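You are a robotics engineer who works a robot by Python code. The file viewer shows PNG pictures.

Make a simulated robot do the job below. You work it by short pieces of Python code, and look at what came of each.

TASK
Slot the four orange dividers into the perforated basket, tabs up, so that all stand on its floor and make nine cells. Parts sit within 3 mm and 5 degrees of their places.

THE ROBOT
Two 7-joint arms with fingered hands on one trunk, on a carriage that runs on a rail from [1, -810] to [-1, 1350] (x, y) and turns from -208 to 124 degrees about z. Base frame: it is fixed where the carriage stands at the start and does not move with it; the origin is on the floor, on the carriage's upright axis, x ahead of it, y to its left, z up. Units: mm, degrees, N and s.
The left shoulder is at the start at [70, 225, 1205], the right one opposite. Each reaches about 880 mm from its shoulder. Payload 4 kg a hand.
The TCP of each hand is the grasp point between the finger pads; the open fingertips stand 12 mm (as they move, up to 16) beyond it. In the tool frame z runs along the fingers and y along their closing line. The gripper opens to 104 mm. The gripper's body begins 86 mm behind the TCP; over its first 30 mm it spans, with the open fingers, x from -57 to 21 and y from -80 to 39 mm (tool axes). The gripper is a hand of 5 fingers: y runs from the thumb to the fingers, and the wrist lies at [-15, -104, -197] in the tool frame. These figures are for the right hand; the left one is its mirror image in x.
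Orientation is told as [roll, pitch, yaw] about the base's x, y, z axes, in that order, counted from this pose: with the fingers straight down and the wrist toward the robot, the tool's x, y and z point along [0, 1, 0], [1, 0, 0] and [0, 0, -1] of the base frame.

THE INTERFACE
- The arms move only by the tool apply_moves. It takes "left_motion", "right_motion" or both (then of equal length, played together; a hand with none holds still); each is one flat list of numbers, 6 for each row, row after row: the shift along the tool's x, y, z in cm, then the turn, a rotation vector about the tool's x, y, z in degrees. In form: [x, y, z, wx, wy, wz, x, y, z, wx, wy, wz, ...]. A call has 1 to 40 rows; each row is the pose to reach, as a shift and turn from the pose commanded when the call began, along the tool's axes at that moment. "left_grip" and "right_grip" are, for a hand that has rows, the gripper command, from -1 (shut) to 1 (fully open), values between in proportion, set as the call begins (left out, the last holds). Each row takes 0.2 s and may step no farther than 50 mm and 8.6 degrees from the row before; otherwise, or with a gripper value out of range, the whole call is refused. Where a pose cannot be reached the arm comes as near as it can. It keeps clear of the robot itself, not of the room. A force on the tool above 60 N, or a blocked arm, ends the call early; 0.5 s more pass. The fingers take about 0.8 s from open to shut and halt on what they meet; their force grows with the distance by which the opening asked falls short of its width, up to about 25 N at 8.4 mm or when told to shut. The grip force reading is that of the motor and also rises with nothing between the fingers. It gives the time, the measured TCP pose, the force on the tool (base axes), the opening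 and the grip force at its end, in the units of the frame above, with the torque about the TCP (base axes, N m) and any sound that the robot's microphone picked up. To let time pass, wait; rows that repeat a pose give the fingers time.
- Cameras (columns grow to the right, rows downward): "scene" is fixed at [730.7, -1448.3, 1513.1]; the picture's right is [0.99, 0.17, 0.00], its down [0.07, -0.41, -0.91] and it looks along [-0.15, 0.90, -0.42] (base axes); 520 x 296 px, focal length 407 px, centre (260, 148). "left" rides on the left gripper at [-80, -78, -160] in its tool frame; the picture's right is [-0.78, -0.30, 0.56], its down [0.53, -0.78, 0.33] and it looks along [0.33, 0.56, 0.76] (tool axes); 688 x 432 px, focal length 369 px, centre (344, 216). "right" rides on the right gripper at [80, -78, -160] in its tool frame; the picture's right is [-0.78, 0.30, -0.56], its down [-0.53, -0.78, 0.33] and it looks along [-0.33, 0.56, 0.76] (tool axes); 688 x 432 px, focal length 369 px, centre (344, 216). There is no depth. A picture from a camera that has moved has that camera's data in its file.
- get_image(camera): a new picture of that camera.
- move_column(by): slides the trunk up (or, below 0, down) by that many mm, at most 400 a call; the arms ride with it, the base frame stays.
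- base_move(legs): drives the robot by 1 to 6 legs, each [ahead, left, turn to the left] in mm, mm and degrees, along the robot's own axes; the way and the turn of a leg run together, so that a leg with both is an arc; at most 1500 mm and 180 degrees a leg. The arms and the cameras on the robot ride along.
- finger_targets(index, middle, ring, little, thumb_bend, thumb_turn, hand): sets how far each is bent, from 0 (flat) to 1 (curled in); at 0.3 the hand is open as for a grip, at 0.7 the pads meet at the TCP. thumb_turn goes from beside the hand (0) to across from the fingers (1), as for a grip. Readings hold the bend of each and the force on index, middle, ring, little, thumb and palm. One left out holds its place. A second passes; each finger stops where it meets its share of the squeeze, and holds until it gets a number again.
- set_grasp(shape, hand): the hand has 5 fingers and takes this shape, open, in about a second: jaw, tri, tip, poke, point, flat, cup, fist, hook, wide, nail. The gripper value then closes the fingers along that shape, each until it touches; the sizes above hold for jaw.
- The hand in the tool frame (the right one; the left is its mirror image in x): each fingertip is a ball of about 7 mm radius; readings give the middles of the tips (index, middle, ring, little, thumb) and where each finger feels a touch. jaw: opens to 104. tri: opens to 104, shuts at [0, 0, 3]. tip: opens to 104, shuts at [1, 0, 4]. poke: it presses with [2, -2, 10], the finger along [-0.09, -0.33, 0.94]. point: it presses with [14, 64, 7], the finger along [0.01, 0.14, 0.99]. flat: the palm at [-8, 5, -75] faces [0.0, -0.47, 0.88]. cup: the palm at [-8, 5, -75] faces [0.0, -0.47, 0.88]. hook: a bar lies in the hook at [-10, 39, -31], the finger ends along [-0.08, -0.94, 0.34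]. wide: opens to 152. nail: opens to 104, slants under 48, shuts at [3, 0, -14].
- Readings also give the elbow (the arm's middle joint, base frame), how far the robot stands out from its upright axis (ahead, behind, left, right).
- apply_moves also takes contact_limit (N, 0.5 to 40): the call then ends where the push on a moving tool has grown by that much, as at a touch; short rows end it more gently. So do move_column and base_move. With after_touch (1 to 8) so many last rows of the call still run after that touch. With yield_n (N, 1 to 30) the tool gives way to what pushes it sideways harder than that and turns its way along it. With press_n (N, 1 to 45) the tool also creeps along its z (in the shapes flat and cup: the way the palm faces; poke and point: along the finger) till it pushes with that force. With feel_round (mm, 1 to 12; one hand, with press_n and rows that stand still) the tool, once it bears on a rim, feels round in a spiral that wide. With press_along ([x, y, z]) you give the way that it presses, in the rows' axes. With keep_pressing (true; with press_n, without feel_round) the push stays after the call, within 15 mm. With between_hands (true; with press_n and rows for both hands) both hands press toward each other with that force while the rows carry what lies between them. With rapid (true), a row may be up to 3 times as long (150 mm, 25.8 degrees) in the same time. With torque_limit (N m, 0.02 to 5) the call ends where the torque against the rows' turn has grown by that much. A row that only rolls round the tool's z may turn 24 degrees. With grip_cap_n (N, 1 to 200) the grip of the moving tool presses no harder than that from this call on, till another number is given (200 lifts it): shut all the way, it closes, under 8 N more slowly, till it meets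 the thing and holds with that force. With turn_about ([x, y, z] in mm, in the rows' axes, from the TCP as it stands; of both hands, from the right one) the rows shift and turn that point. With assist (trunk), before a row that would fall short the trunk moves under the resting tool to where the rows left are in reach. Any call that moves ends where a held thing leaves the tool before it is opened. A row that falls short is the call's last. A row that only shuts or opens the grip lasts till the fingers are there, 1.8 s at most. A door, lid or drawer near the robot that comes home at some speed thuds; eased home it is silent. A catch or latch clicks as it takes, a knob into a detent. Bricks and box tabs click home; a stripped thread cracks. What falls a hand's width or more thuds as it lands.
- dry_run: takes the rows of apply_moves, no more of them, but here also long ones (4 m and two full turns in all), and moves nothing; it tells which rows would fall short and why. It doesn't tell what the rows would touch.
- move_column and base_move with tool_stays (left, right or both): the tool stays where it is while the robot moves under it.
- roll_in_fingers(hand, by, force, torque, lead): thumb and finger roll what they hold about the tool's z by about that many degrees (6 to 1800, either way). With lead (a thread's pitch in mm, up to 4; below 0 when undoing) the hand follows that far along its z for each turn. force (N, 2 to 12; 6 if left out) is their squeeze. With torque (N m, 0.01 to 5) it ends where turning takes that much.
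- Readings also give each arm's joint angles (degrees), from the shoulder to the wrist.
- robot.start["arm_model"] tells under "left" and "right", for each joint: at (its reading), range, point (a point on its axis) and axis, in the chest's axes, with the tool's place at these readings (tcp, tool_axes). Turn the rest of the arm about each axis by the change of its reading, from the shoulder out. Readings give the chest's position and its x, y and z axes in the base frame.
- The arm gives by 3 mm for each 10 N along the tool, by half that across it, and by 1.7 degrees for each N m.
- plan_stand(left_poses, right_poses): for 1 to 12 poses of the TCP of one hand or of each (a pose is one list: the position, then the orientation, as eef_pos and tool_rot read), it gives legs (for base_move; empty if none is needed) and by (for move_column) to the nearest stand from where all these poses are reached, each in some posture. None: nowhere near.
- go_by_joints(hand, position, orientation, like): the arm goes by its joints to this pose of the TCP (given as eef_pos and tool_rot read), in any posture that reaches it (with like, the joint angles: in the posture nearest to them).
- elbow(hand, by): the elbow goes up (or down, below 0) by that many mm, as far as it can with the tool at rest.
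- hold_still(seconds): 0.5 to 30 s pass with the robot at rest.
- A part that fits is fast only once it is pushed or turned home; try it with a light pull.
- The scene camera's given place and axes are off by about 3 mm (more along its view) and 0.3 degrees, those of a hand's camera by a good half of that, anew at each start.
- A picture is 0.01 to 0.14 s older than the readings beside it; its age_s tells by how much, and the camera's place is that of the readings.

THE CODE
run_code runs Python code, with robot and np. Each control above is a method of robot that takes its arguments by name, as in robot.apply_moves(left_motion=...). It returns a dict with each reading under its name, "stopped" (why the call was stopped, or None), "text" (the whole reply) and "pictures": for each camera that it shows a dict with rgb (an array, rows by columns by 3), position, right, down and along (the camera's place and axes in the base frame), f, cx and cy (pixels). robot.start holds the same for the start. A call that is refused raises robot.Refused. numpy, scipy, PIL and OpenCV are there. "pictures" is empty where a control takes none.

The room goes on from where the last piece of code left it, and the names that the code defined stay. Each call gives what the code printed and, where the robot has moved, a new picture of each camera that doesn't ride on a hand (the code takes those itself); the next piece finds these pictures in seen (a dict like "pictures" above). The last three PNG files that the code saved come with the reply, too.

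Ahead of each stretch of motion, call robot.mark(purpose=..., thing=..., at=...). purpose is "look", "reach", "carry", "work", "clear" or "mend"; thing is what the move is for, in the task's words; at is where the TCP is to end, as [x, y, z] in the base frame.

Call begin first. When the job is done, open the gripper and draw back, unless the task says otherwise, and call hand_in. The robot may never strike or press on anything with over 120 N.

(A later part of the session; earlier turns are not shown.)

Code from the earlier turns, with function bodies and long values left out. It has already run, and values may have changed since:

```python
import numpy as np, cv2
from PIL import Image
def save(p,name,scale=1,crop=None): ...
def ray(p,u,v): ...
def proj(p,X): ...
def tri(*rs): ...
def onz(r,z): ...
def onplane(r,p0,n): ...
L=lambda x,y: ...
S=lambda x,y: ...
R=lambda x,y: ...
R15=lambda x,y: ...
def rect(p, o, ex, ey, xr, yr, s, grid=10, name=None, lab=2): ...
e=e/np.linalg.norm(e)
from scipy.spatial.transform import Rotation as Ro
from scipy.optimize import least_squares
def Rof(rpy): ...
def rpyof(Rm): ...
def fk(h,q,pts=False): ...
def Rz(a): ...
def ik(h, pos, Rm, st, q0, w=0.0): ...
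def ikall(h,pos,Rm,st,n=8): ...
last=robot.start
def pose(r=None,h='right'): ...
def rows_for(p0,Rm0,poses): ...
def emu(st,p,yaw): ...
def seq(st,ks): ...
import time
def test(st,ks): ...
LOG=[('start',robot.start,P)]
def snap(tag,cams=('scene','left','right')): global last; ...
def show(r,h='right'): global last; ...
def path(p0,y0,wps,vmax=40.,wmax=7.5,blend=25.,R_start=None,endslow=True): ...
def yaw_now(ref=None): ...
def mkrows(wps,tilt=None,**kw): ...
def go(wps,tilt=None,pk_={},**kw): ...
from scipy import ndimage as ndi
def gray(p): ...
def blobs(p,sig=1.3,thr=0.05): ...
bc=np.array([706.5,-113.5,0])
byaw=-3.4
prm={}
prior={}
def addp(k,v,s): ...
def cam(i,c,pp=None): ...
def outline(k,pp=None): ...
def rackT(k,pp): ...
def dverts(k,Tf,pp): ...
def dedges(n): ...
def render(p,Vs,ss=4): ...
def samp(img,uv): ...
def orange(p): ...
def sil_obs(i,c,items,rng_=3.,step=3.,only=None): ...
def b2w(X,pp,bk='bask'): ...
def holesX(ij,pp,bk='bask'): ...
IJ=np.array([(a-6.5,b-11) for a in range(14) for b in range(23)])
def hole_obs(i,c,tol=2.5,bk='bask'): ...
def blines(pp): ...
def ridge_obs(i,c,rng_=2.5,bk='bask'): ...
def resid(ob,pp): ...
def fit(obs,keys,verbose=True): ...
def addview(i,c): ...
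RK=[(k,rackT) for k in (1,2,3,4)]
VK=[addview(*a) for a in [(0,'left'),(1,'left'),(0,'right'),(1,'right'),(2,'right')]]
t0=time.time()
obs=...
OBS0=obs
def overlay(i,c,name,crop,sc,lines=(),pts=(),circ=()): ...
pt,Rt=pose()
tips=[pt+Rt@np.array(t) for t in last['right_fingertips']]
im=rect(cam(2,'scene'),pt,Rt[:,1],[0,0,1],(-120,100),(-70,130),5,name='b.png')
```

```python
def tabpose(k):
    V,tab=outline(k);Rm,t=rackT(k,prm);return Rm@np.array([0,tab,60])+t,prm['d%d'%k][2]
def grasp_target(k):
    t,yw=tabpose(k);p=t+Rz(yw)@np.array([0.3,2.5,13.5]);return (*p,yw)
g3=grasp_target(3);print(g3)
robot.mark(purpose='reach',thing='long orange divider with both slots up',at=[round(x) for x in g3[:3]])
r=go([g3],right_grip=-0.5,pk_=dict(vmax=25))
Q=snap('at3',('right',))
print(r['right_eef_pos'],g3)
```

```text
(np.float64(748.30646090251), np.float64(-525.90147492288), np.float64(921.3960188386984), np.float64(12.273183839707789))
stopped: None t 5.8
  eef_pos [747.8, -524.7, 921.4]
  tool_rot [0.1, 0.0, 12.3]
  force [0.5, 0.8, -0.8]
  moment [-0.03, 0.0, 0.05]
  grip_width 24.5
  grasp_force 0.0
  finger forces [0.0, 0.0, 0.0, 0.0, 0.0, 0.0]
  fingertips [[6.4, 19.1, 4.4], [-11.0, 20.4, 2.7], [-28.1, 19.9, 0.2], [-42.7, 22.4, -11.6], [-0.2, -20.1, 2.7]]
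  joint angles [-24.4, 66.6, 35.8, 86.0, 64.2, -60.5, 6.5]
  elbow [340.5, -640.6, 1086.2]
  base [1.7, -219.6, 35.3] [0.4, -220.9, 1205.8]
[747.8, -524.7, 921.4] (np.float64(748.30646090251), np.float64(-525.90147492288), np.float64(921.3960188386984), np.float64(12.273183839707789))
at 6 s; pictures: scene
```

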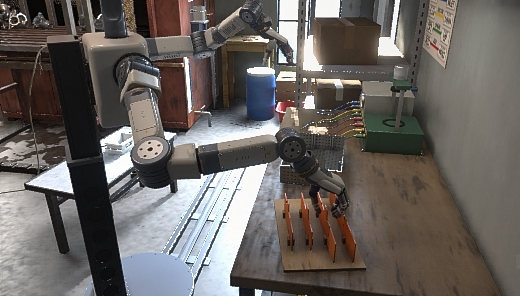

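```python
r=robot.apply_moves(right_motion=[-0.1,0.02,0,0,0,0],right_grip=-1);show(r)
print([ (k,v) for k,v in r.items() if 'touch' in k])
Q=snap('grip3',('right',))
save(Q['right'],'r.png',1.8)
```

```text
stopped: None t 6.5
  eef_pos [748.4, -526.1, 922.7]
  tool_rot [0.1, 0.1, 12.3]
  force [-0.9, -0.3, 0.6]
  moment [-0.01, -0.04, 0.0]
  grip_width 9.3
  grasp_force 0.1
  finger forces [0.0, 0.0, 0.0, 0.0, 0.1, 0.0]
  fingertips [[5.3, 10.2, 6.0], [-10.8, 13.1, 3.6], [-26.6, 12.1, -0.7], [-43.1, 16.4, -13.1], [-0.2, -14.7, 2.9]]
  joint angles [-24.4, 66.5, 35.9, 85.9, 64.3, -60.5, 6.3]
  elbow [340.5, -640.6, 1086.2]
  base [1.7, -219.6, 35.3] [0.5, -220.9, 1205.8]
[]
at 7 s; pictures: scene, r.png
```

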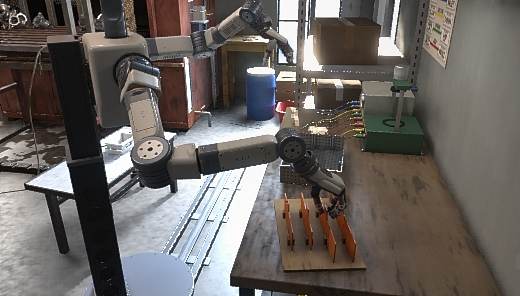

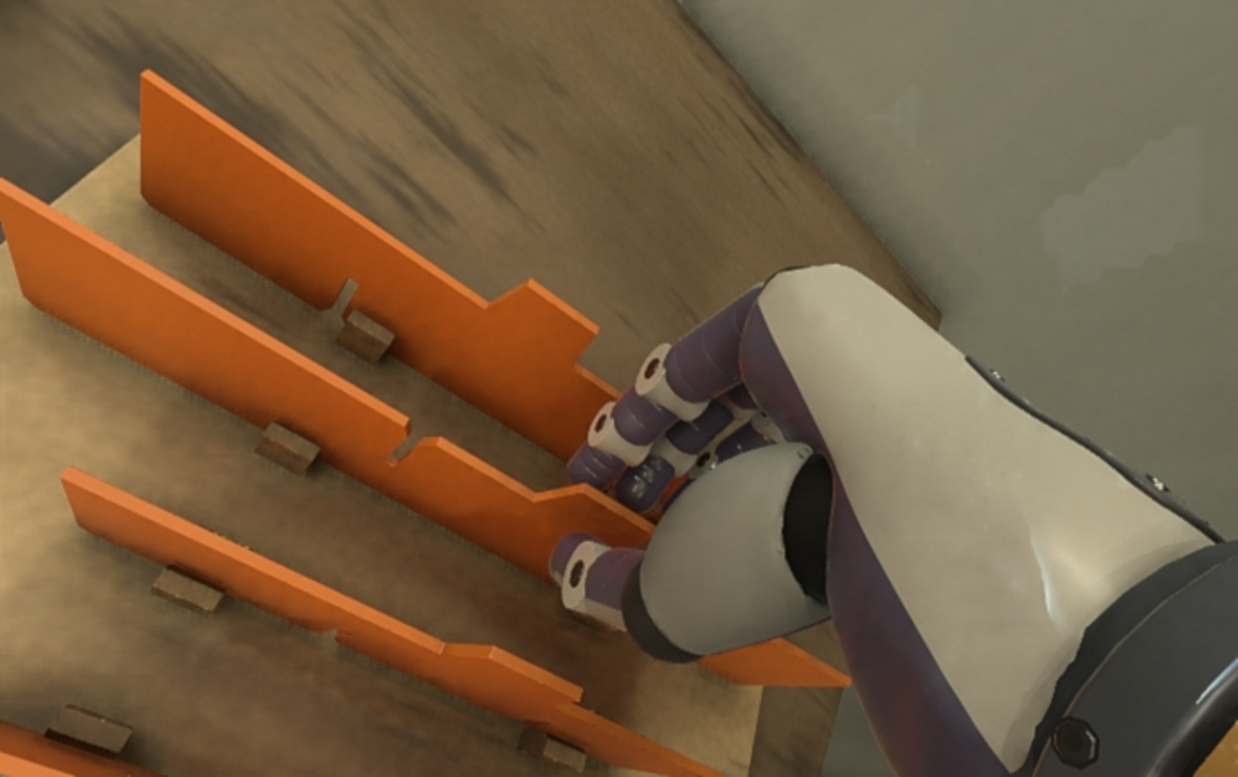

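```python
r=robot.get_image(camera='right');print(r.keys())
r=robot.hold_still(seconds=0.5);show(r)
print([ (k,v) for k,v in r.items() if 'touch' in k or 'bend' in k])
Q=snap('grip3b',('right',))
save(Q['right'],'r.png',1.8)
```

```text
dict_keys(['stopped', 'text', 'taken', 'pictures'])
stopped: None t 7.3
  eef_pos [748.8, -526.1, 922.4]
  tool_rot [0.1, 0.0, 12.3]
  force [0.6, -0.3, 0.7]
  moment [0.0, -0.05, -0.03]
  grip_width 0.0
  grasp_force 25.0
  finger forces [14.3, 5.6, 0.1, 0.1, 19.5, 0.0]
  fingertips [[7.3, 4.3, 5.5], [-9.7, 4.9, 2.6], [-28.4, 0.0, 0.7], [-43.2, 1.9, -12.1], [1.1, -8.1, 1.6]]
  joint angles [-24.4, 66.6, 35.9, 85.9, 64.2, -60.5, 6.4]
  elbow [340.5, -640.6, 1086.2]
  base [1.7, -219.6, 35.3] [0.7, -221.0, 1205.8]
[('left_bend', [0.3, 0.3, 0.3, 0.3, 0.3, 0.97]), ('right_bend', [0.69, 0.71, 0.72, 0.72, 0.69, 1.0]), ('right_touch', [[7.0, -0.1, 5.4], [-10.1, 0.1, 3.4], None, None, [1.1, -3.4, 1.8]])]
at 7 s; pictures: scene, r.png
```

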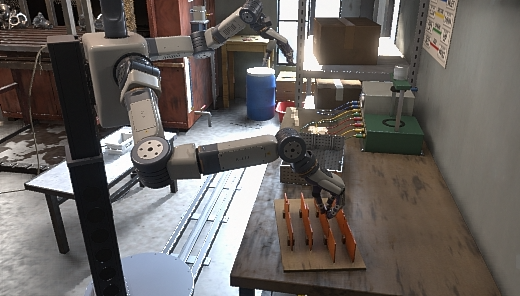

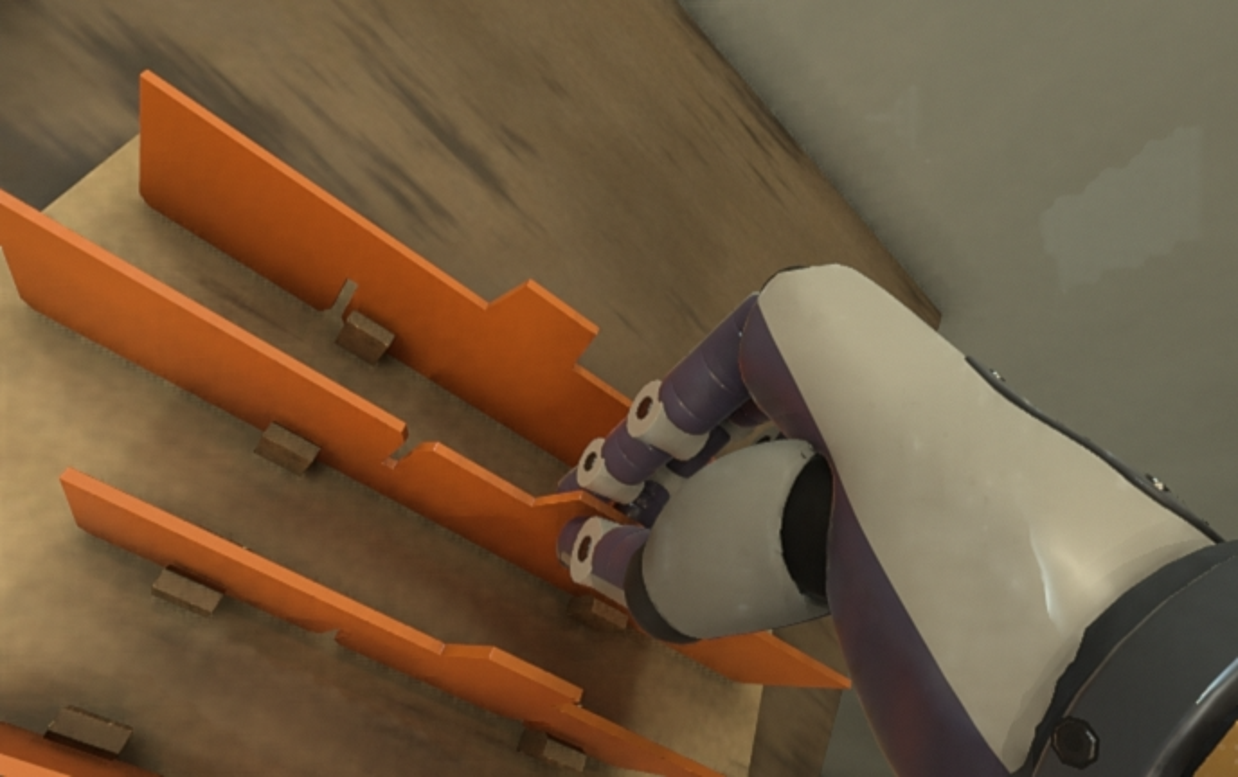

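```python
robot.mark(purpose='carry',thing='long orange divider with both slots up',at=[679,-133,918])
p,_=pose()
r=go([(p[0],p[1],p[2]+35,12.3)],pk_=dict(vmax=12),contact_limit=8)
print(r['right_touch'])
Q=snap('lift3',('right','scene'))
save(Q['right'],'r.png',1.8)
save(Q['scene'],'s.png',6,(260,150,400,280))
```

```text
stopped: None t 9.2
  eef_pos [747.3, -525.8, 957.0]
  tool_rot [-0.2, -0.2, 12.0]
  force [0.4, -0.3, -0.5]
  moment [-0.02, 0.0, 0.02]
  grip_width 0.0
  grasp_force 24.9
  finger forces [14.5, 7.1, 0.1, 0.0, 21.6, 0.0]
  fingertips [[6.3, 5.5, 5.1], [-11.0, 4.8, 3.8], [-27.0, -1.7, 0.2], [-42.5, 0.4, -11.8], [0.5, -6.9, 2.2]]
  joint angles [-24.7, 67.9, 40.2, 87.7, 64.4, -65.4, 7.2]
  elbow [344.1, -642.6, 1095.6]
  base [1.7, -219.6, 35.3] [0.5, -220.9, 1205.8]
[[6.1, 1.1, 4.1], [-11.1, 1.6, 2.6], None, None, [0.1, -1.7, 3.0]]
at 9 s; pictures: scene, r.png, s.png
```

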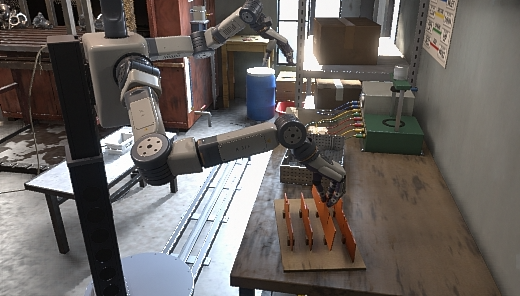

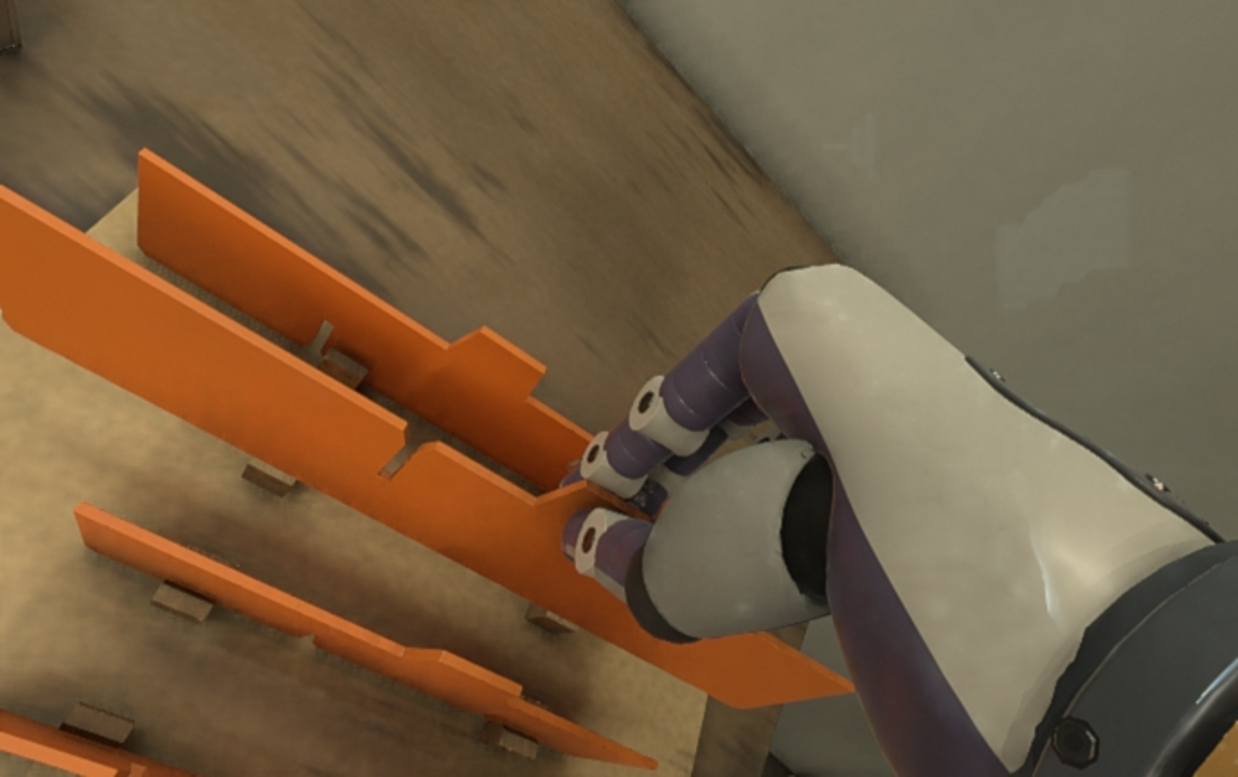

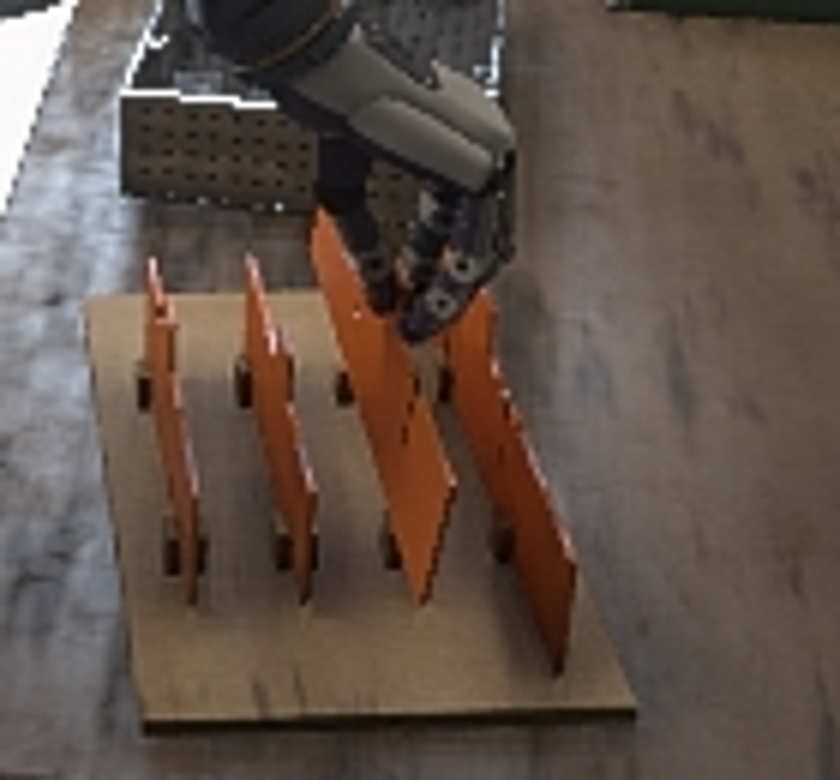

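```python
# held pose: parameter = tab-root point in tool axes (3) + rotation (deg, about divider's t,s,z)
M_tool=np.array([[0,1,0],[1,0,0],[0,0,-1.]])   # columns: divider t,s,z in tool axes
def heldTool(k,h):
    _,tab=outline(k);Rl=M_tool@Ro.from_rotvec(np.radians(h[3:])).as_matrix()
    return Rl,h[:3]-Rl@np.array([0,tab,60])
def heldT(i,key):
    def Tf(k,pp):
        pt,Rt=pose(LOG[i][1]);Rl,tl=heldTool(k,pp[key]);return Rt@Rl,Rt@tl+pt
    return Tf
def divlines(k,Tf,col=(0,255,0)):
    V=dverts(k,Tf,prm);n=len(V)//2;return [(V[a],V[b],col) for a,b in dedges(n)]
i=len(LOG)-1;print(i)
addp('h3',[-2.5,-1.5,13.5,0,8,0],[5,5,5,5,20,5])
others=[(k,rackT) for k in (1,2,4)]
vk=addview(i,'right')
for rg_ in (8,5,3,2):
    items=[(3,heldT(i,'h3'))]+others
    obs=sil_obs(i,'right',items,rng_=rg_)+sil_obs(i,'scene',items,rng_=min(rg_,2),only=[3])
    fit(obs,['h3',vk],verbose=rg_==2)
overlay(i,'right','a.png',(0,80,500,410),2.5,lines=divlines(3,heldT(i,'h3')))
```

```text
6
h3 [-2.78 -1.39 13.9  -0.66  7.65 -0.32] +- [0.1  0.14 0.29 0.1  0.07 0.04]
v6right [ 0.35 -0.07 -0.48  0.16  0.25  0.15] +- [0.14 0.12 0.08 0.02 0.03 0.02]
[(6, 'r', 'sil3', 313, 0.17), (6, 'r', 'sil1', 29, 0.15), (6, 'r', 'sil2', 204, 0.18), (6, 'r', 'sil4', 208, 0.11), (6, 's', 'sil3', 34, 0.41)]
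at 9 s; pictures: a.png
```

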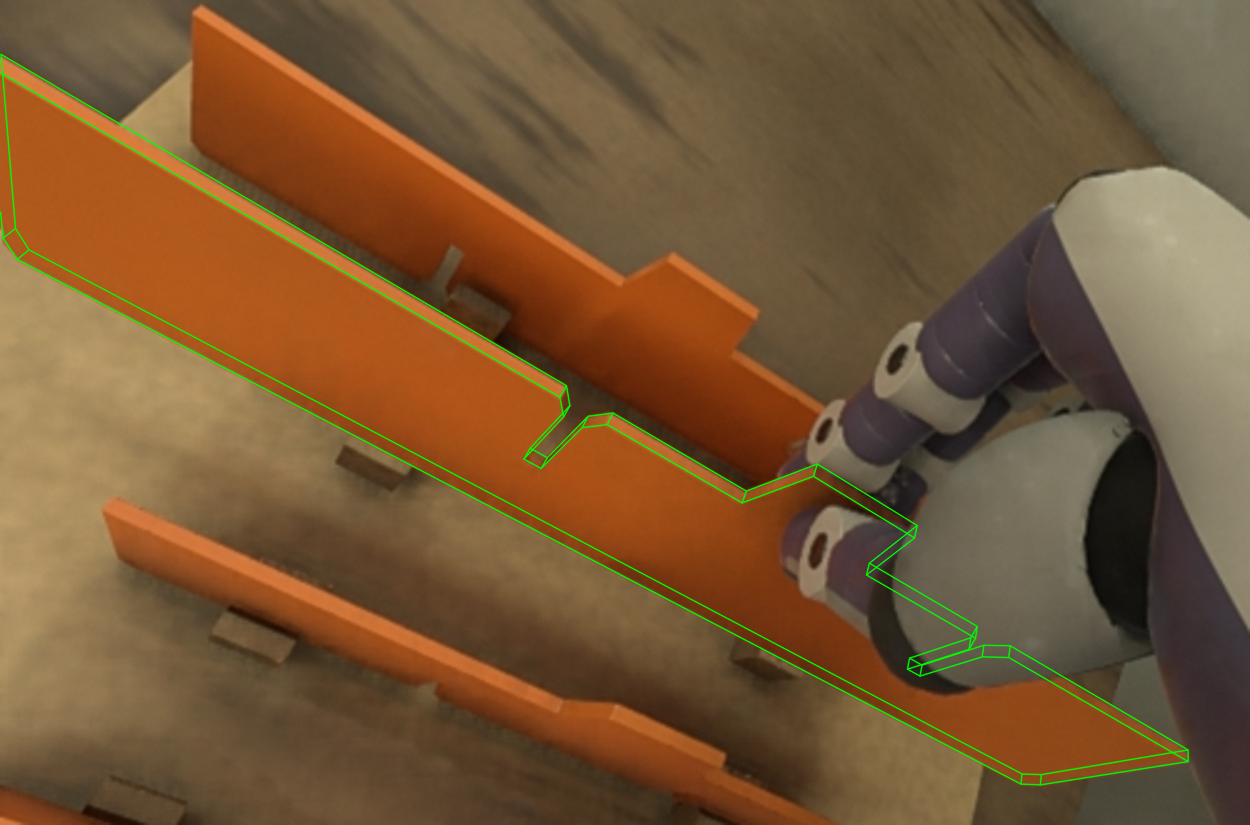

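```python
def toolpose(i,pp=None):
    pp=pp or prm
    pt,Rt=pose(LOG[i][1]);c1=cam(i,'right',pp);c0=cam(i,'right',{'c_right':pp['c_right']})
    M=lambda c:np.array([c['right'],c['down'],c['along']]).T
    dR=M(c1)@M(c0).T
    return c1['position']+dR@(pt-c0['position']),dR@Rt
def heldT(i,key):
    def Tf(k,pp):
        pt,Rt=toolpose(i,pp);Rl,tl=heldTool(k,pp[key]);return Rt@Rl,Rt@tl+pt
    return Tf
def addview(i,c): 
    k='v%d%s'%(i,c)
    if k not in prm: addp(k,np.zeros(6),[.5]*3+[.13]*3)
    return k
for k in list(prm):
    if k.startswith('v'): prior[k]=(np.zeros(6),np.array([.5]*3+[.13]*3))
# place of each divider in the basket: (u,v,yaw)
def placeB(k,pp):
    g=pp['gpos'];return {3:(g[1],0,0),4:(g[0],0,180),1:(0.4,g[3],-90),2:(0.4,g[2],90)}[k]
def placeT(k,pp,up=0,bk='bask'):
    u,v,a=placeB(k,pp);return Rz(pp[bk][3]+a),b2w([u,v,up],pp,bk)
def tool_target(k,key,up,bk='bask'):
    Rd,td=placeT(k,prm,up,bk);Rl,tl=heldTool(k,prm[key]);Rt=Rd@Rl.T;return td-Rt@tl,Rt
def split(Rt,yaw):
    return Ro.from_matrix(Rof([0,0,yaw]).T@Rt).as_rotvec(degrees=True)
i=6
obs6=sil_obs(i,'right',[(3,heldT(i,'h3'))]+others,rng_=3)
fit(obs6,['h3','v6right'])
VK+= ['v6right',addview(3,'right')]
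OBS1=OBS0+obs6+sil_obs(6,'scene',[(3,heldT(i,'h3'))]+others,rng_=1.5,only=[3])+sil_obs(3,'right',RK,rng_=2.5)
GK=['c_left','c_right','c_scene','bask','grid','bdim','gpos','dsh','dsh2','rz','d1','d2','d3','d4']
prior['dsh']=(np.array([290,190,60,22,3.]),np.array([.7,.7,.5,.5,.3]))
fit(OBS1,GK+VK+['h3'])
pT,RT=tool_target(3,'h3',75);print(pT,rpyof(RT),split(RT,-3.5))
p,_=pose()
rows=mkrows([(p[0],p[1],1022,12),(pT[0]+10,pT[1]-50,1022,-2),(*pT,-3.5)],tilt=split(RT,-3.5),blend=35)
print(len(rows)//6,robot.dry_run(right_motion=rows)['text'])
```

```text
h3 [-2.43 -2.05 14.75 -0.45  7.92 -0.23] +- [0.1  0.21 0.44 0.15 0.1  0.06]
v6right [ 0.14  0.   -0.59  0.18  0.3   0.14] +- [0.19 0.15 0.1  0.03 0.04 0.02]
[(6, 'r', 'sil3', 269, 0.08), (6, 'r', 'sil1', 29, 0.15), (6, 'r', 'sil2', 204, 0.14), (6, 'r', 'sil4', 206, 0.12)]
c_left [ 1.83  0.9  -0.39 -0.04  0.1   0.05] +- [0.95 0.97 1.   0.1  0.1  0.1 ]
c_right [ 1.23  1.19 -0.06  0.17  0.01  0.13] +- [0.92 0.87 0.94 0.08 0.07 0.08]
c_scene [ 3.64 -2.06 -3.63  0.1  -0.22  0.34] +- [2.18 2.58 3.07 0.15 0.1  0.2 ]
bask [ 701.97 -115.    843.74   -3.53] +- [1.03 0.89 1.35 0.08]
grid [12.52  3.83 -0.54] +- [0.02 0.13 0.08]
bdim [ 98.67 148.78  62.6   58.7 ] +- [0.2  0.28 0.27 0.27]
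gpos [ 48.21 -21.91  35.17 -75.08   4.94] +- [0.18 0.13 0.09 0.11 0.06]
dsh [289.35 189.77  60.04  22.04   2.99] +- [0.37 0.28 0.18 0.09 0.06]
dsh2 [13.05 16.92  5.42  2.14  2.22  5.98] +- [0.08 0.11 0.23 0.04 0.29 0.42]
rz [847.46] +- [1.13]
d1 [ 650.67 -529.12   12.13   -0.24] +- [0.87 0.88 0.1  0.1 ]
d2 [ 697.79 -518.9    12.15   -0.18] +- [0.88 0.88 0.09 0.11]
d3 [ 744.86 -508.94   12.17   -0.22] +- [0.9  0.9  0.09 0.12]
d4 [ 791.89 -498.65   12.1    -0.28] +- [0.93 0.91 0.09 0.13]
v0left [ 0.14  0.15 -0.03  0.02  0.06  0.03] +- [0.44 0.45 0.42 0.09 0.09 0.09]
v1left [ 0.06 -0.05 -0.02 -0.04  0.01  0.  ] +- [0.44 0.45 0.43 0.09 0.09 0.09]
v0right [-0.22  0.09 -0.52  0.08 -0.09  0.  ] +- [0.47 0.46 0.43 0.07 0.07 0.07]
v1right [ 0.31 -0.19  0.24 -0.04 -0.04 -0.1 ] +- [0.4  0.41 0.4  0.07 0.07 0.07]
v2right [ 0.05  0.1   0.55 -0.11 -0.06  0.02] +- [0.31 0.3  0.28 0.07 0.07 0.06]
v6right [ 0.22 -0.12 -0.18  0.1   0.25  0.12] +- [0.31 0.3  0.28 0.07 0.07 0.06]
v3right [-0.22  0.25 -0.1   0.07 -0.06  0.03] +- [0.29 0.29 0.29 0.07 0.07 0.06]
h3 [-2.33 -1.89 14.72 -0.44  7.81 -0.31] +- [0.9  0.85 1.19 0.16 0.15 0.11]
[(0, 'l', 'holes', 319, 0.07), (0, 'l', 'ridge', 120, 0.06), (1, 'l', 'holes', 94, 0.1), (1, 'l', 'ridge', 44, 0.05), (1, 'r', 'holes', 235, 0.06), (1, 'r', 'ridge', 85, 0.08), (0, 'r', 'ridge', 9, 0.11), (0, 'r', 'sil1', 27, 0.07), (0, 'r', 'sil2', 9, 0.16), (0, 'r', 'sil3', 32, 0.12), (0, 'r', 'sil4', 70, 0.18), (1, 'r', 'sil1', 48, 0.15), (1, 'r', 'sil2', 20, 0.12), (1, 'r', 'sil3', 24, 0.08), (1, 'r', 'sil4', 9, 0.14), (2, 'r', 'sil1', 24, 0.09), (2, 'r', 'sil2', 203, 0.13), (2, 'r', 'sil3', 217, 0.13), (2, 'r', 'sil4', 196, 0.14), (0, 's', 'sil1', 20, 0.13), (0, 's', 'sil2', 24, 0.21), (0, 's', 'sil3', 39, 0.21), (0, 's', 'sil4', 39, 0.23), (6, 'r', 'sil3',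 269, 0.08), (6, 'r', 'sil1', 29, 0.12), (6, 'r', 'sil2', 204, 0.14), (6, 'r', 'sil4', 206, 0.12), (6, 's', 'sil3', 32, 0.23), (3, 'r', 'sil1', 5, 0.1), (3, 'r', 'sil2', 206, 0.15), (3, 'r', 'sil3', 252, 0.15), (3, 'r', 'sil4', 181, 0.09)]
[ 678.9 -131.3  993.6] [ 0.4 -7.8 -3.2] [-7.8  0.4 -0.3]
14 every row is in reach
right fingertips at the last pose, as now bent (base frame): [[685.0, -125.0, 989.0], [684.0, -142.0, 990.0], [677.0, -158.0, 992.0], [677.0, -174.0, 1005.0], [673.0, -130.0, 991.0]]
at 9 s; pictures: scene
```

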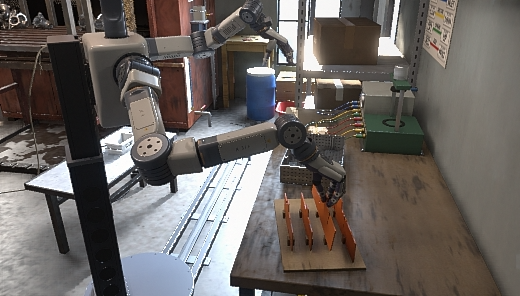

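```python
r=robot.apply_moves(right_motion=rows);show(r)
Q=snap('over3')
save(Q['right'],'r.png',1.8);save(Q['left'],'l.png',4,(500,50,688,330))
```

```text
stopped: None t 12.5
  eef_pos [679.9, -129.5, 992.5]
  tool_rot [0.5, -7.7, -3.0]
  force [-0.4, 0.3, -1.0]
  moment [0.0, 0.0, -0.02]
  grip_width 0.0
  grasp_force 25.0
  finger forces [14.8, 7.3, 0.1, 0.0, 22.0, 0.1]
  fingertips [[6.5, 4.2, 5.0], [-12.4, 5.4, 3.1], [-27.0, -1.7, 0.2], [-42.5, 0.4, -11.8], [0.5, -6.9, 2.2]]
  joint angles [-56.4, 137.9, 38.2, 106.9, 57.9, -65.6, 111.8]
  elbow [498.7, -413.1, 1334.2]
  base [1.7, -219.6, 35.3] [0.5, -220.8, 1205.8]
at 12 s; pictures: scene, r.png, l.png
```

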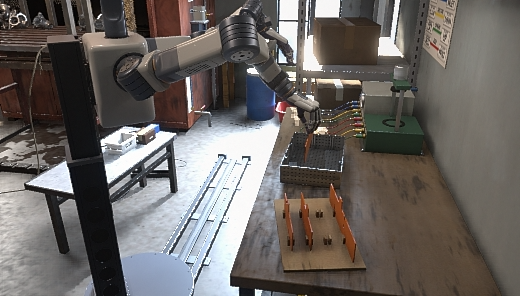

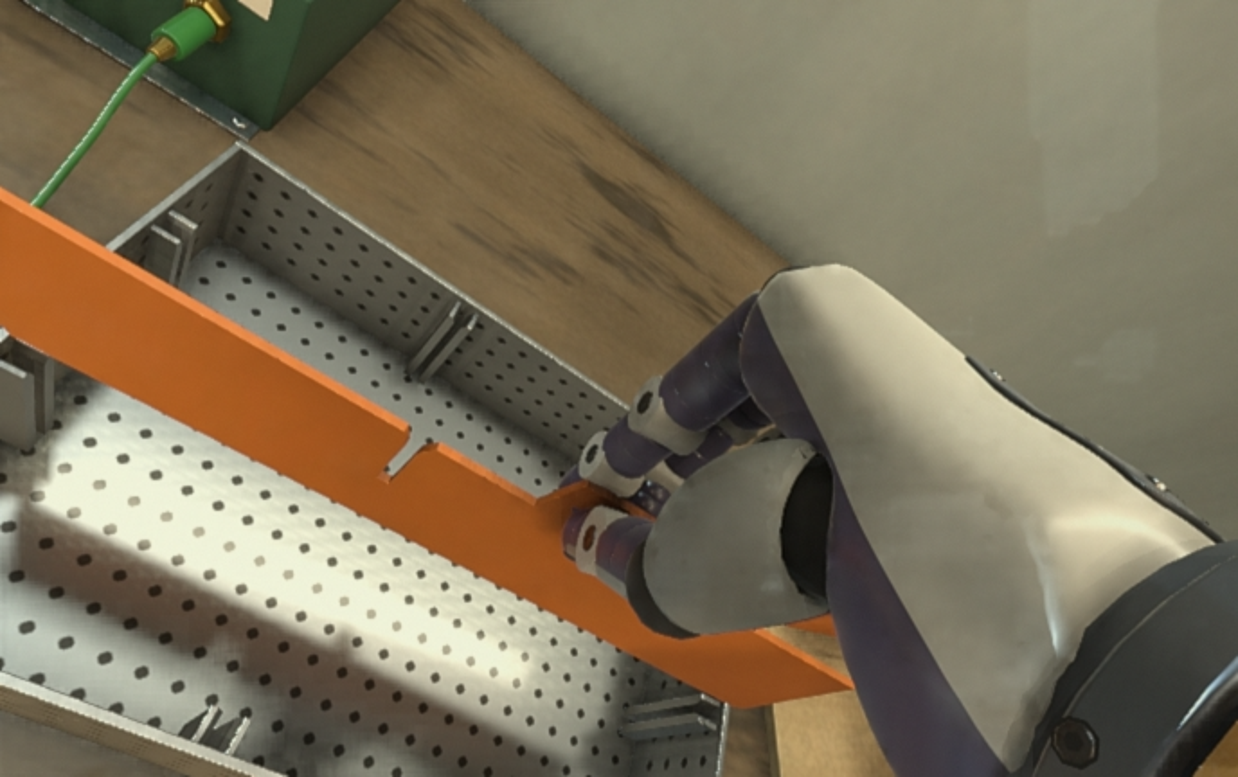

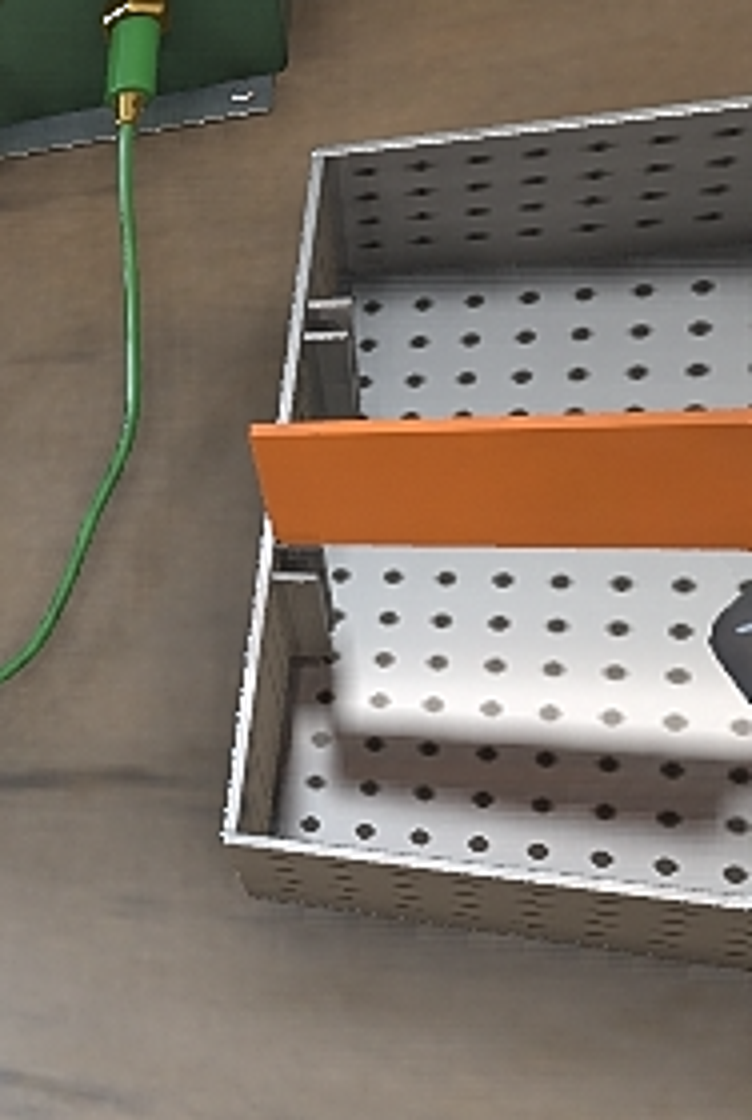

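```python
def relerr(k,Tf,bk='bask'):
    Rd,td=Tf(k,prm);Rp,tp=placeT(k,prm,0,bk);Rb=Rz(prm[bk][3]);Lh=145 if k>2 else 95
    print(' rot err (t,s,z)',np.array2string(Ro.from_matrix(Rp.T@Rd).as_rotvec(degrees=True),precision=2))
    for nm,X in (('bot +s',[0,Lh,0]),('bot -s',[0,-Lh,0]),('top +s',[0,Lh,60]),('top -s',[0,-Lh,60])):
        print('  ',nm,'across,along,up',Rp.T@(Rd@X+td-(Rp@X+tp)))
def measure(i,k,key,init,cams=('right','left'),placed=(),bk='bask',scene=True,ranges=(5,3,2)):
    addp(key,prm[init].copy(),[2,2,2,3,8,3])
    vks=[addview(i,c) for c in cams]
    for rg_ in ranges:
        items=[(k,heldT(i,key))]+list(placed);obs=[]
        for c in cams: obs+=hole_obs(i,c,tol=rg_,bk=bk)+ridge_obs(i,c,rng_=min(rg_,3),bk=bk)+sil_obs(i,c,items,rng_=rg_)
        if scene: obs+=sil_obs(i,'scene',items,rng_=1.5,only=[k])
        fit(obs,[key]+vks,verbose=rg_==ranges[-1])
    relerr(k,heldT(i,key),bk)
    return obs,vks
i=len(LOG)-1
obs7,vks=measure(i,3,'h3b','h3')
VK+=vks;OBS1+=obs7
fit(OBS1,GK+VK+['h3','h3b'],verbose=False)
for k in GK+vks+['h3b']: print(k,np.array2string(prm[k],precision=2))
relerr(3,heldT(i,'h3b'))
bl=lambda bk='bask':[(b2w(A,prm,bk),b2w(B,prm,bk),(255,0,0)) for A,B in blines(prm)]
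overlay(i,'right','a.png',(0,60,500,432),2.5,lines=divlines(3,heldT(i,'h3b'))+bl(),pts=[(X,(0,0,255)) for X in holesX(IJ,prm)])
```

```text
h3b [-4.44 -2.45 14.92 -0.57  8.2  -0.08] +- [0.07 0.1  0.21 0.07 0.05 0.03]
v7right [ 0.08 -2.24 -0.55 -0.21 -0.04 -0.04] +- [0.2  0.19 0.09 0.03 0.03 0.02]
v7left [-0.33  1.23 -0.65 -0.08 -0.09  0.05] +- [0.32 0.32 0.35 0.04 0.04 0.04]
[(7, 'r', 'holes', 183, 0.11), (7, 'r', 'ridge', 56, 0.31), (7, 'r', 'sil3', 330, 0.23), (7, 'l', 'holes', 71, 0.11), (7, 'l', 'ridge', 38, 0.14), (7, 'l', 'sil3', 107, 0.16), (7, 's', 'sil3', 2, 0.36)]
 rot err (t,s,z) [-0.11  0.7   0.41]
   bot +s across,along,up [-0.9  0.8 74.4]
   bot -s across,along,up [ 1.1  0.8 75. ]
   top +s across,along,up [-0.2  0.9 74.4]
   top -s across,along,up [ 1.9  0.9 75. ]
c_left [ 2.09  2.26 -0.24 -0.04  0.02  0.03]
c_right [ 0.49 -0.18 -0.28  0.09 -0.03  0.09]
c_scene [ 4.16 -2.2  -2.08  0.13 -0.23  0.37]
bask [ 701.21 -114.27  844.12   -3.5 ]
grid [12.49  3.93 -0.52]
bdim [ 98.43 148.36  62.45  58.7 ]
gpos [ 48.11 -21.9   35.05 -74.98   4.84]
dsh [289.06 189.75  59.98  22.02   2.96]
dsh2 [13.06 16.84  5.29  2.16  2.17  5.93]
rz [847.62]
d1 [ 650.5  -527.82   12.15   -0.15]
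d2 [ 697.56 -517.59   12.16   -0.04]
d3 [ 744.55 -507.54   12.17   -0.08]
d4 [ 791.51 -497.32   12.11   -0.15]
v7right [ 0.13 -0.8  -0.54 -0.13 -0.02 -0.03]
v7left [-0.31  0.53 -0.5  -0.07 -0.07  0.04]
h3b [-3.02 -2.07 14.64 -0.62  8.34 -0.09]
 rot err (t,s,z) [-0.16  0.76  0.39]
   bot +s across,along,up [-0.6  0.7 73.8]
   bot -s across,along,up [ 1.4  0.7 74.6]
   top +s across,along,up [ 0.2  0.9 73.8]
   top -s across,along,up [ 2.2  0.9 74.5]
at 12 s; pictures: a.png
```

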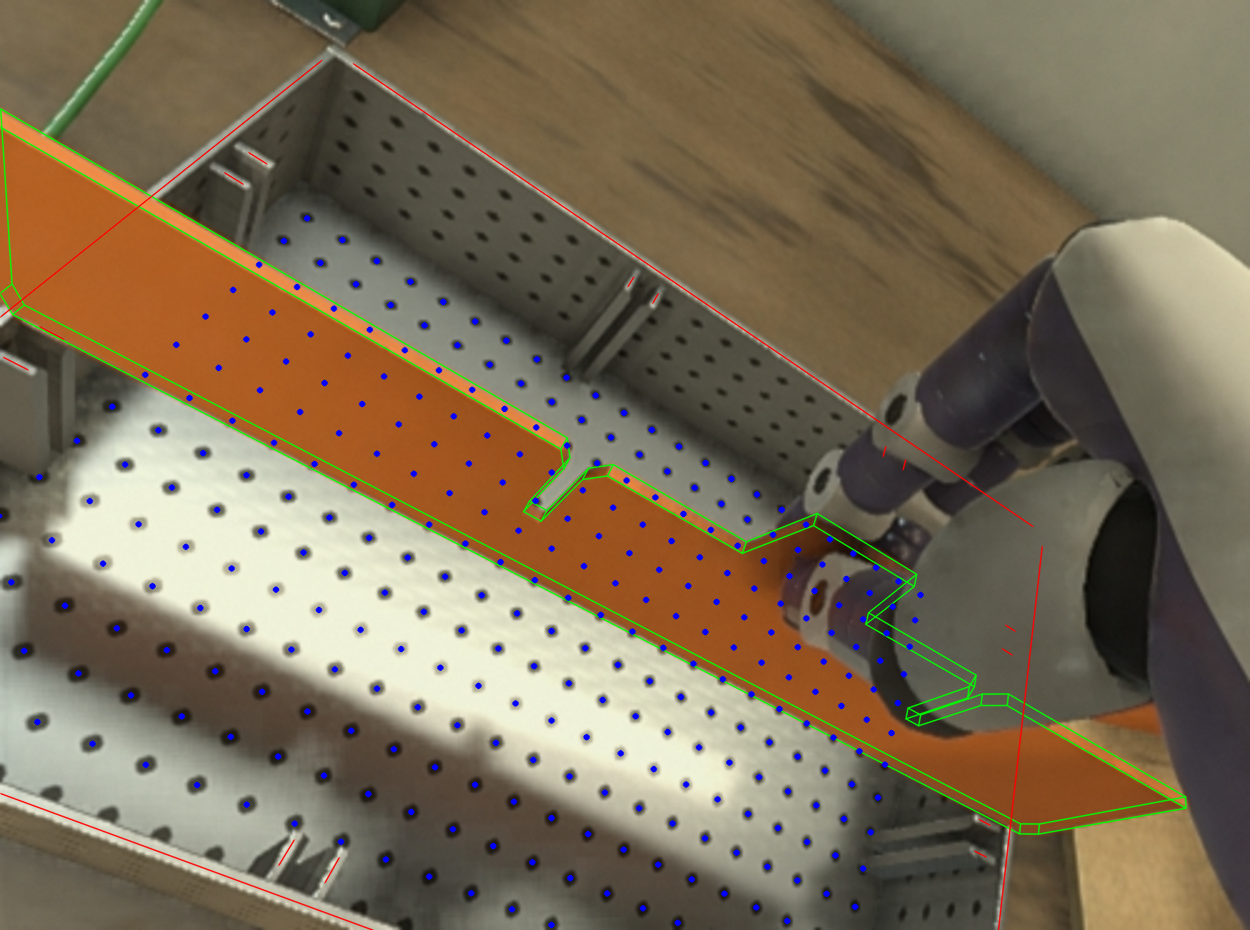

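```python
def lower(i,k,key,ups,limit=4,bk='bask',off=(0,0,0),**kw):
    p0,Rm0=toolpose(i);poses=[]
    for u in ups:
        p,Rm=tool_target(k,key,u,bk);poses.append((p+np.array(off),Rm))
    rows=rows_for(p0,Rm0,poses);print(np.array(rows).reshape(-1,6)[[0,-1]].round(2).tolist())
    d=robot.dry_run(right_motion=rows)
    if not d['text'].startswith('every'):
        print('NOT MOVED',d['text']);return None
    r=robot.apply_moves(right_motion=rows,contact_limit=limit,**kw);show(r);return r
r=lower(i,3,'h3b',[70,65,60,55,50,45])
Q=snap('in3');i=len(LOG)-1
obs8,vks=measure(i,3,'h3c','h3b')
save(Q['right'],'r.png',1.8);save(Q['left'],'l.png',4,(500,50,688,330))
```

```text
[[-0.1, -0.21, 0.4, -0.77, 0.1, 0.4], [-0.12, -0.54, 2.87, -0.77, 0.1, 0.4]]
stopped: None t 14.1
  eef_pos [678.1, -132.4, 964.8]
  tool_rot [0.5, -8.3, -3.6]
  force [-1.0, -0.7, -0.7]
  moment [-0.02, -0.01, -0.02]
  grip_width 0.0
  grasp_force 25.2
  finger forces [15.1, 7.2, 0.1, 0.0, 22.3, 0.0]
  fingertips [[6.5, 4.2, 5.0], [-12.4, 5.4, 3.1], [-27.0, -1.7, 0.2], [-42.5, 0.4, -11.8], [0.5, -6.9, 2.2]]
  joint angles [-60.0, 138.7, 37.4, 106.7, 54.0, -65.1, 116.3]
  elbow [504.2, -400.1, 1325.1]
  base [1.7, -219.6, 35.3] [0.6, -220.9, 1205.8]
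h3c [-1.15 -1.42 15.08 -0.57  7.75 -0.05] +- [0.08 0.11 0.25 0.08 0.06 0.04]
v8right [ 0.68  0.11 -1.08 -0.08 -0.14 -0.08] +- [0.17 0.17 0.08 0.03 0.03 0.02]
v8left [-0.56  0.1  -0.57 -0.11 -0.01  0.04] +- [0.33 0.33 0.35 0.04 0.05 0.04]
[(8, 'r', 'holes', 197, 0.13), (8, 'r', 'ridge', 54, 0.22), (8, 'r', 'sil3', 322, 0.25), (8, 'l', 'holes', 77, 0.11), (8, 'l', 'ridge', 41, 0.08), (8, 'l', 'sil3', 92, 0.19), (8, 's', 'sil3', 3, 0.17)]
 rot err (t,s,z) [-0.04 -0.39 -0.05]
   bot +s across,along,up [ 0.3 -0.6 46.2]
   bot -s across,along,up [ 0.  -0.6 46.4]
   top +s across,along,up [-0.1 -0.6 46.2]
   top -s across,along,up [-0.4 -0.6 46.4]
at 14 s; pictures: scene, r.png, l.png
```

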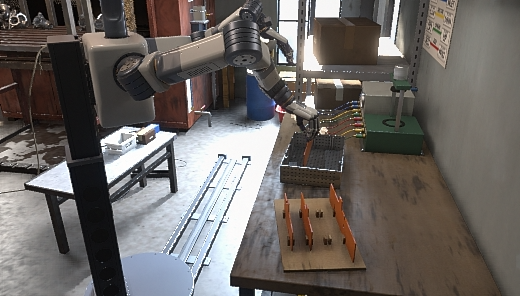

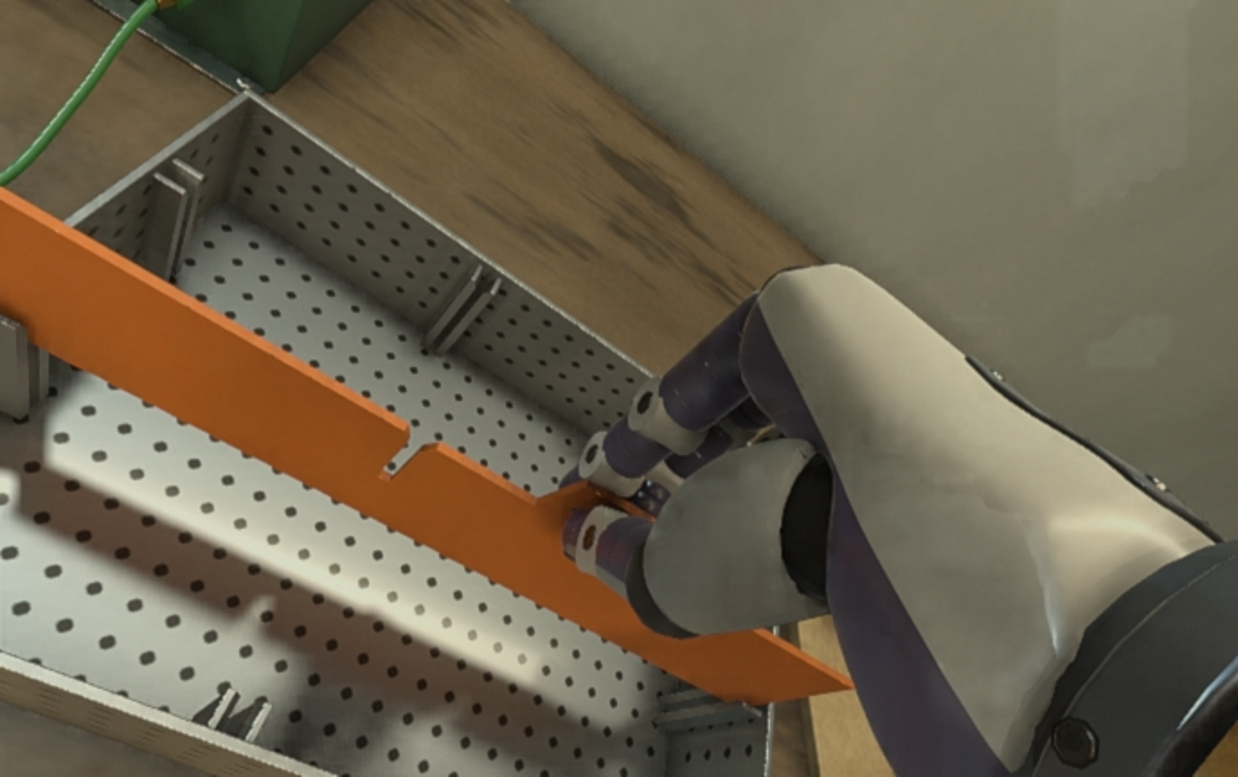

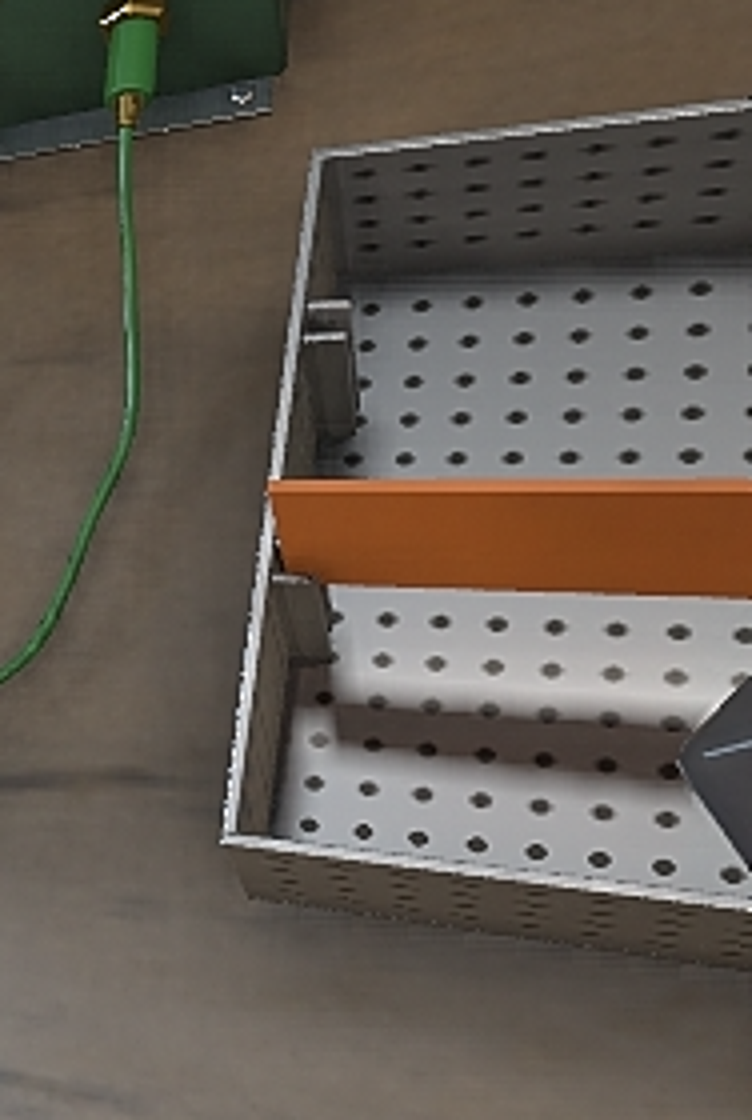

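```python
r=lower(i,3,'h3c',[41,36,31,26,21,16,11,7,4,2,0,-1,-2],limit=4)
Q=snap('down3');i=len(LOG)-1
obs9,vks=measure(i,3,'h3d','h3c')
save(Q['right'],'r.png',1.8)
```

```text
[[0.05, -0.04, 0.53, 0.39, 0.05, -0.04], [0.01, -0.65, 4.79, 0.39, 0.05, -0.04]]
stopped: None t 16.9
  eef_pos [679.0, -130.8, 917.5]
  tool_rot [0.5, -8.4, -3.6]
  force [0.9, -0.3, 1.9]
  moment [-0.01, 0.01, -0.04]
  grip_width 0.0
  grasp_force 25.0
  finger forces [16.3, 7.3, 0.0, 0.0, 23.3, 0.0]
  fingertips [[6.6, 3.6, 4.4], [-10.9, 5.0, 3.2], [-27.0, -1.7, 0.2], [-42.5, 0.4, -11.8], [-0.2, -6.9, 3.1]]
  joint angles [-66.4, 140.3, 36.7, 104.4, 48.8, -63.4, 121.4]
  elbow [518.2, -388.7, 1299.2]
  base [1.7, -219.6, 35.3] [0.3, -220.9, 1205.8]
h3d [-1.99 -0.87 15.2  -0.55  8.29  0.15] +- [0.09 0.13 0.29 0.11 0.07 0.05]
v9right [ 0.51  0.23 -2.66 -0.09 -0.07  0.03] +- [0.15 0.14 0.06 0.03 0.03 0.02]
v9left [-0.5   0.35 -0.5  -0.07 -0.02  0.04] +- [0.34 0.37 0.36 0.04 0.05 0.04]
[(9, 'r', 'holes', 171, 0.14), (9, 'r', 'ridge', 53, 0.33), (9, 'r', 'sil3', 213, 0.21), (9, 'l', 'holes', 77, 0.1), (9, 'l', 'ridge', 43, 0.05), (9, 'l', 'sil3', 83, 0.15)]
 rot err (t,s,z) [-0.02 -0.01  0.04]
   bot +s across,along,up [-0.1  0.7 -0.1]
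   bot -s across,along,up [ 0.1  0.7 -0. ]
   top +s across,along,up [-0.2  0.7 -0.1]
   top -s across,along,up [ 0.1  0.7 -0. ]
at 17 s; pictures: scene, r.png
```

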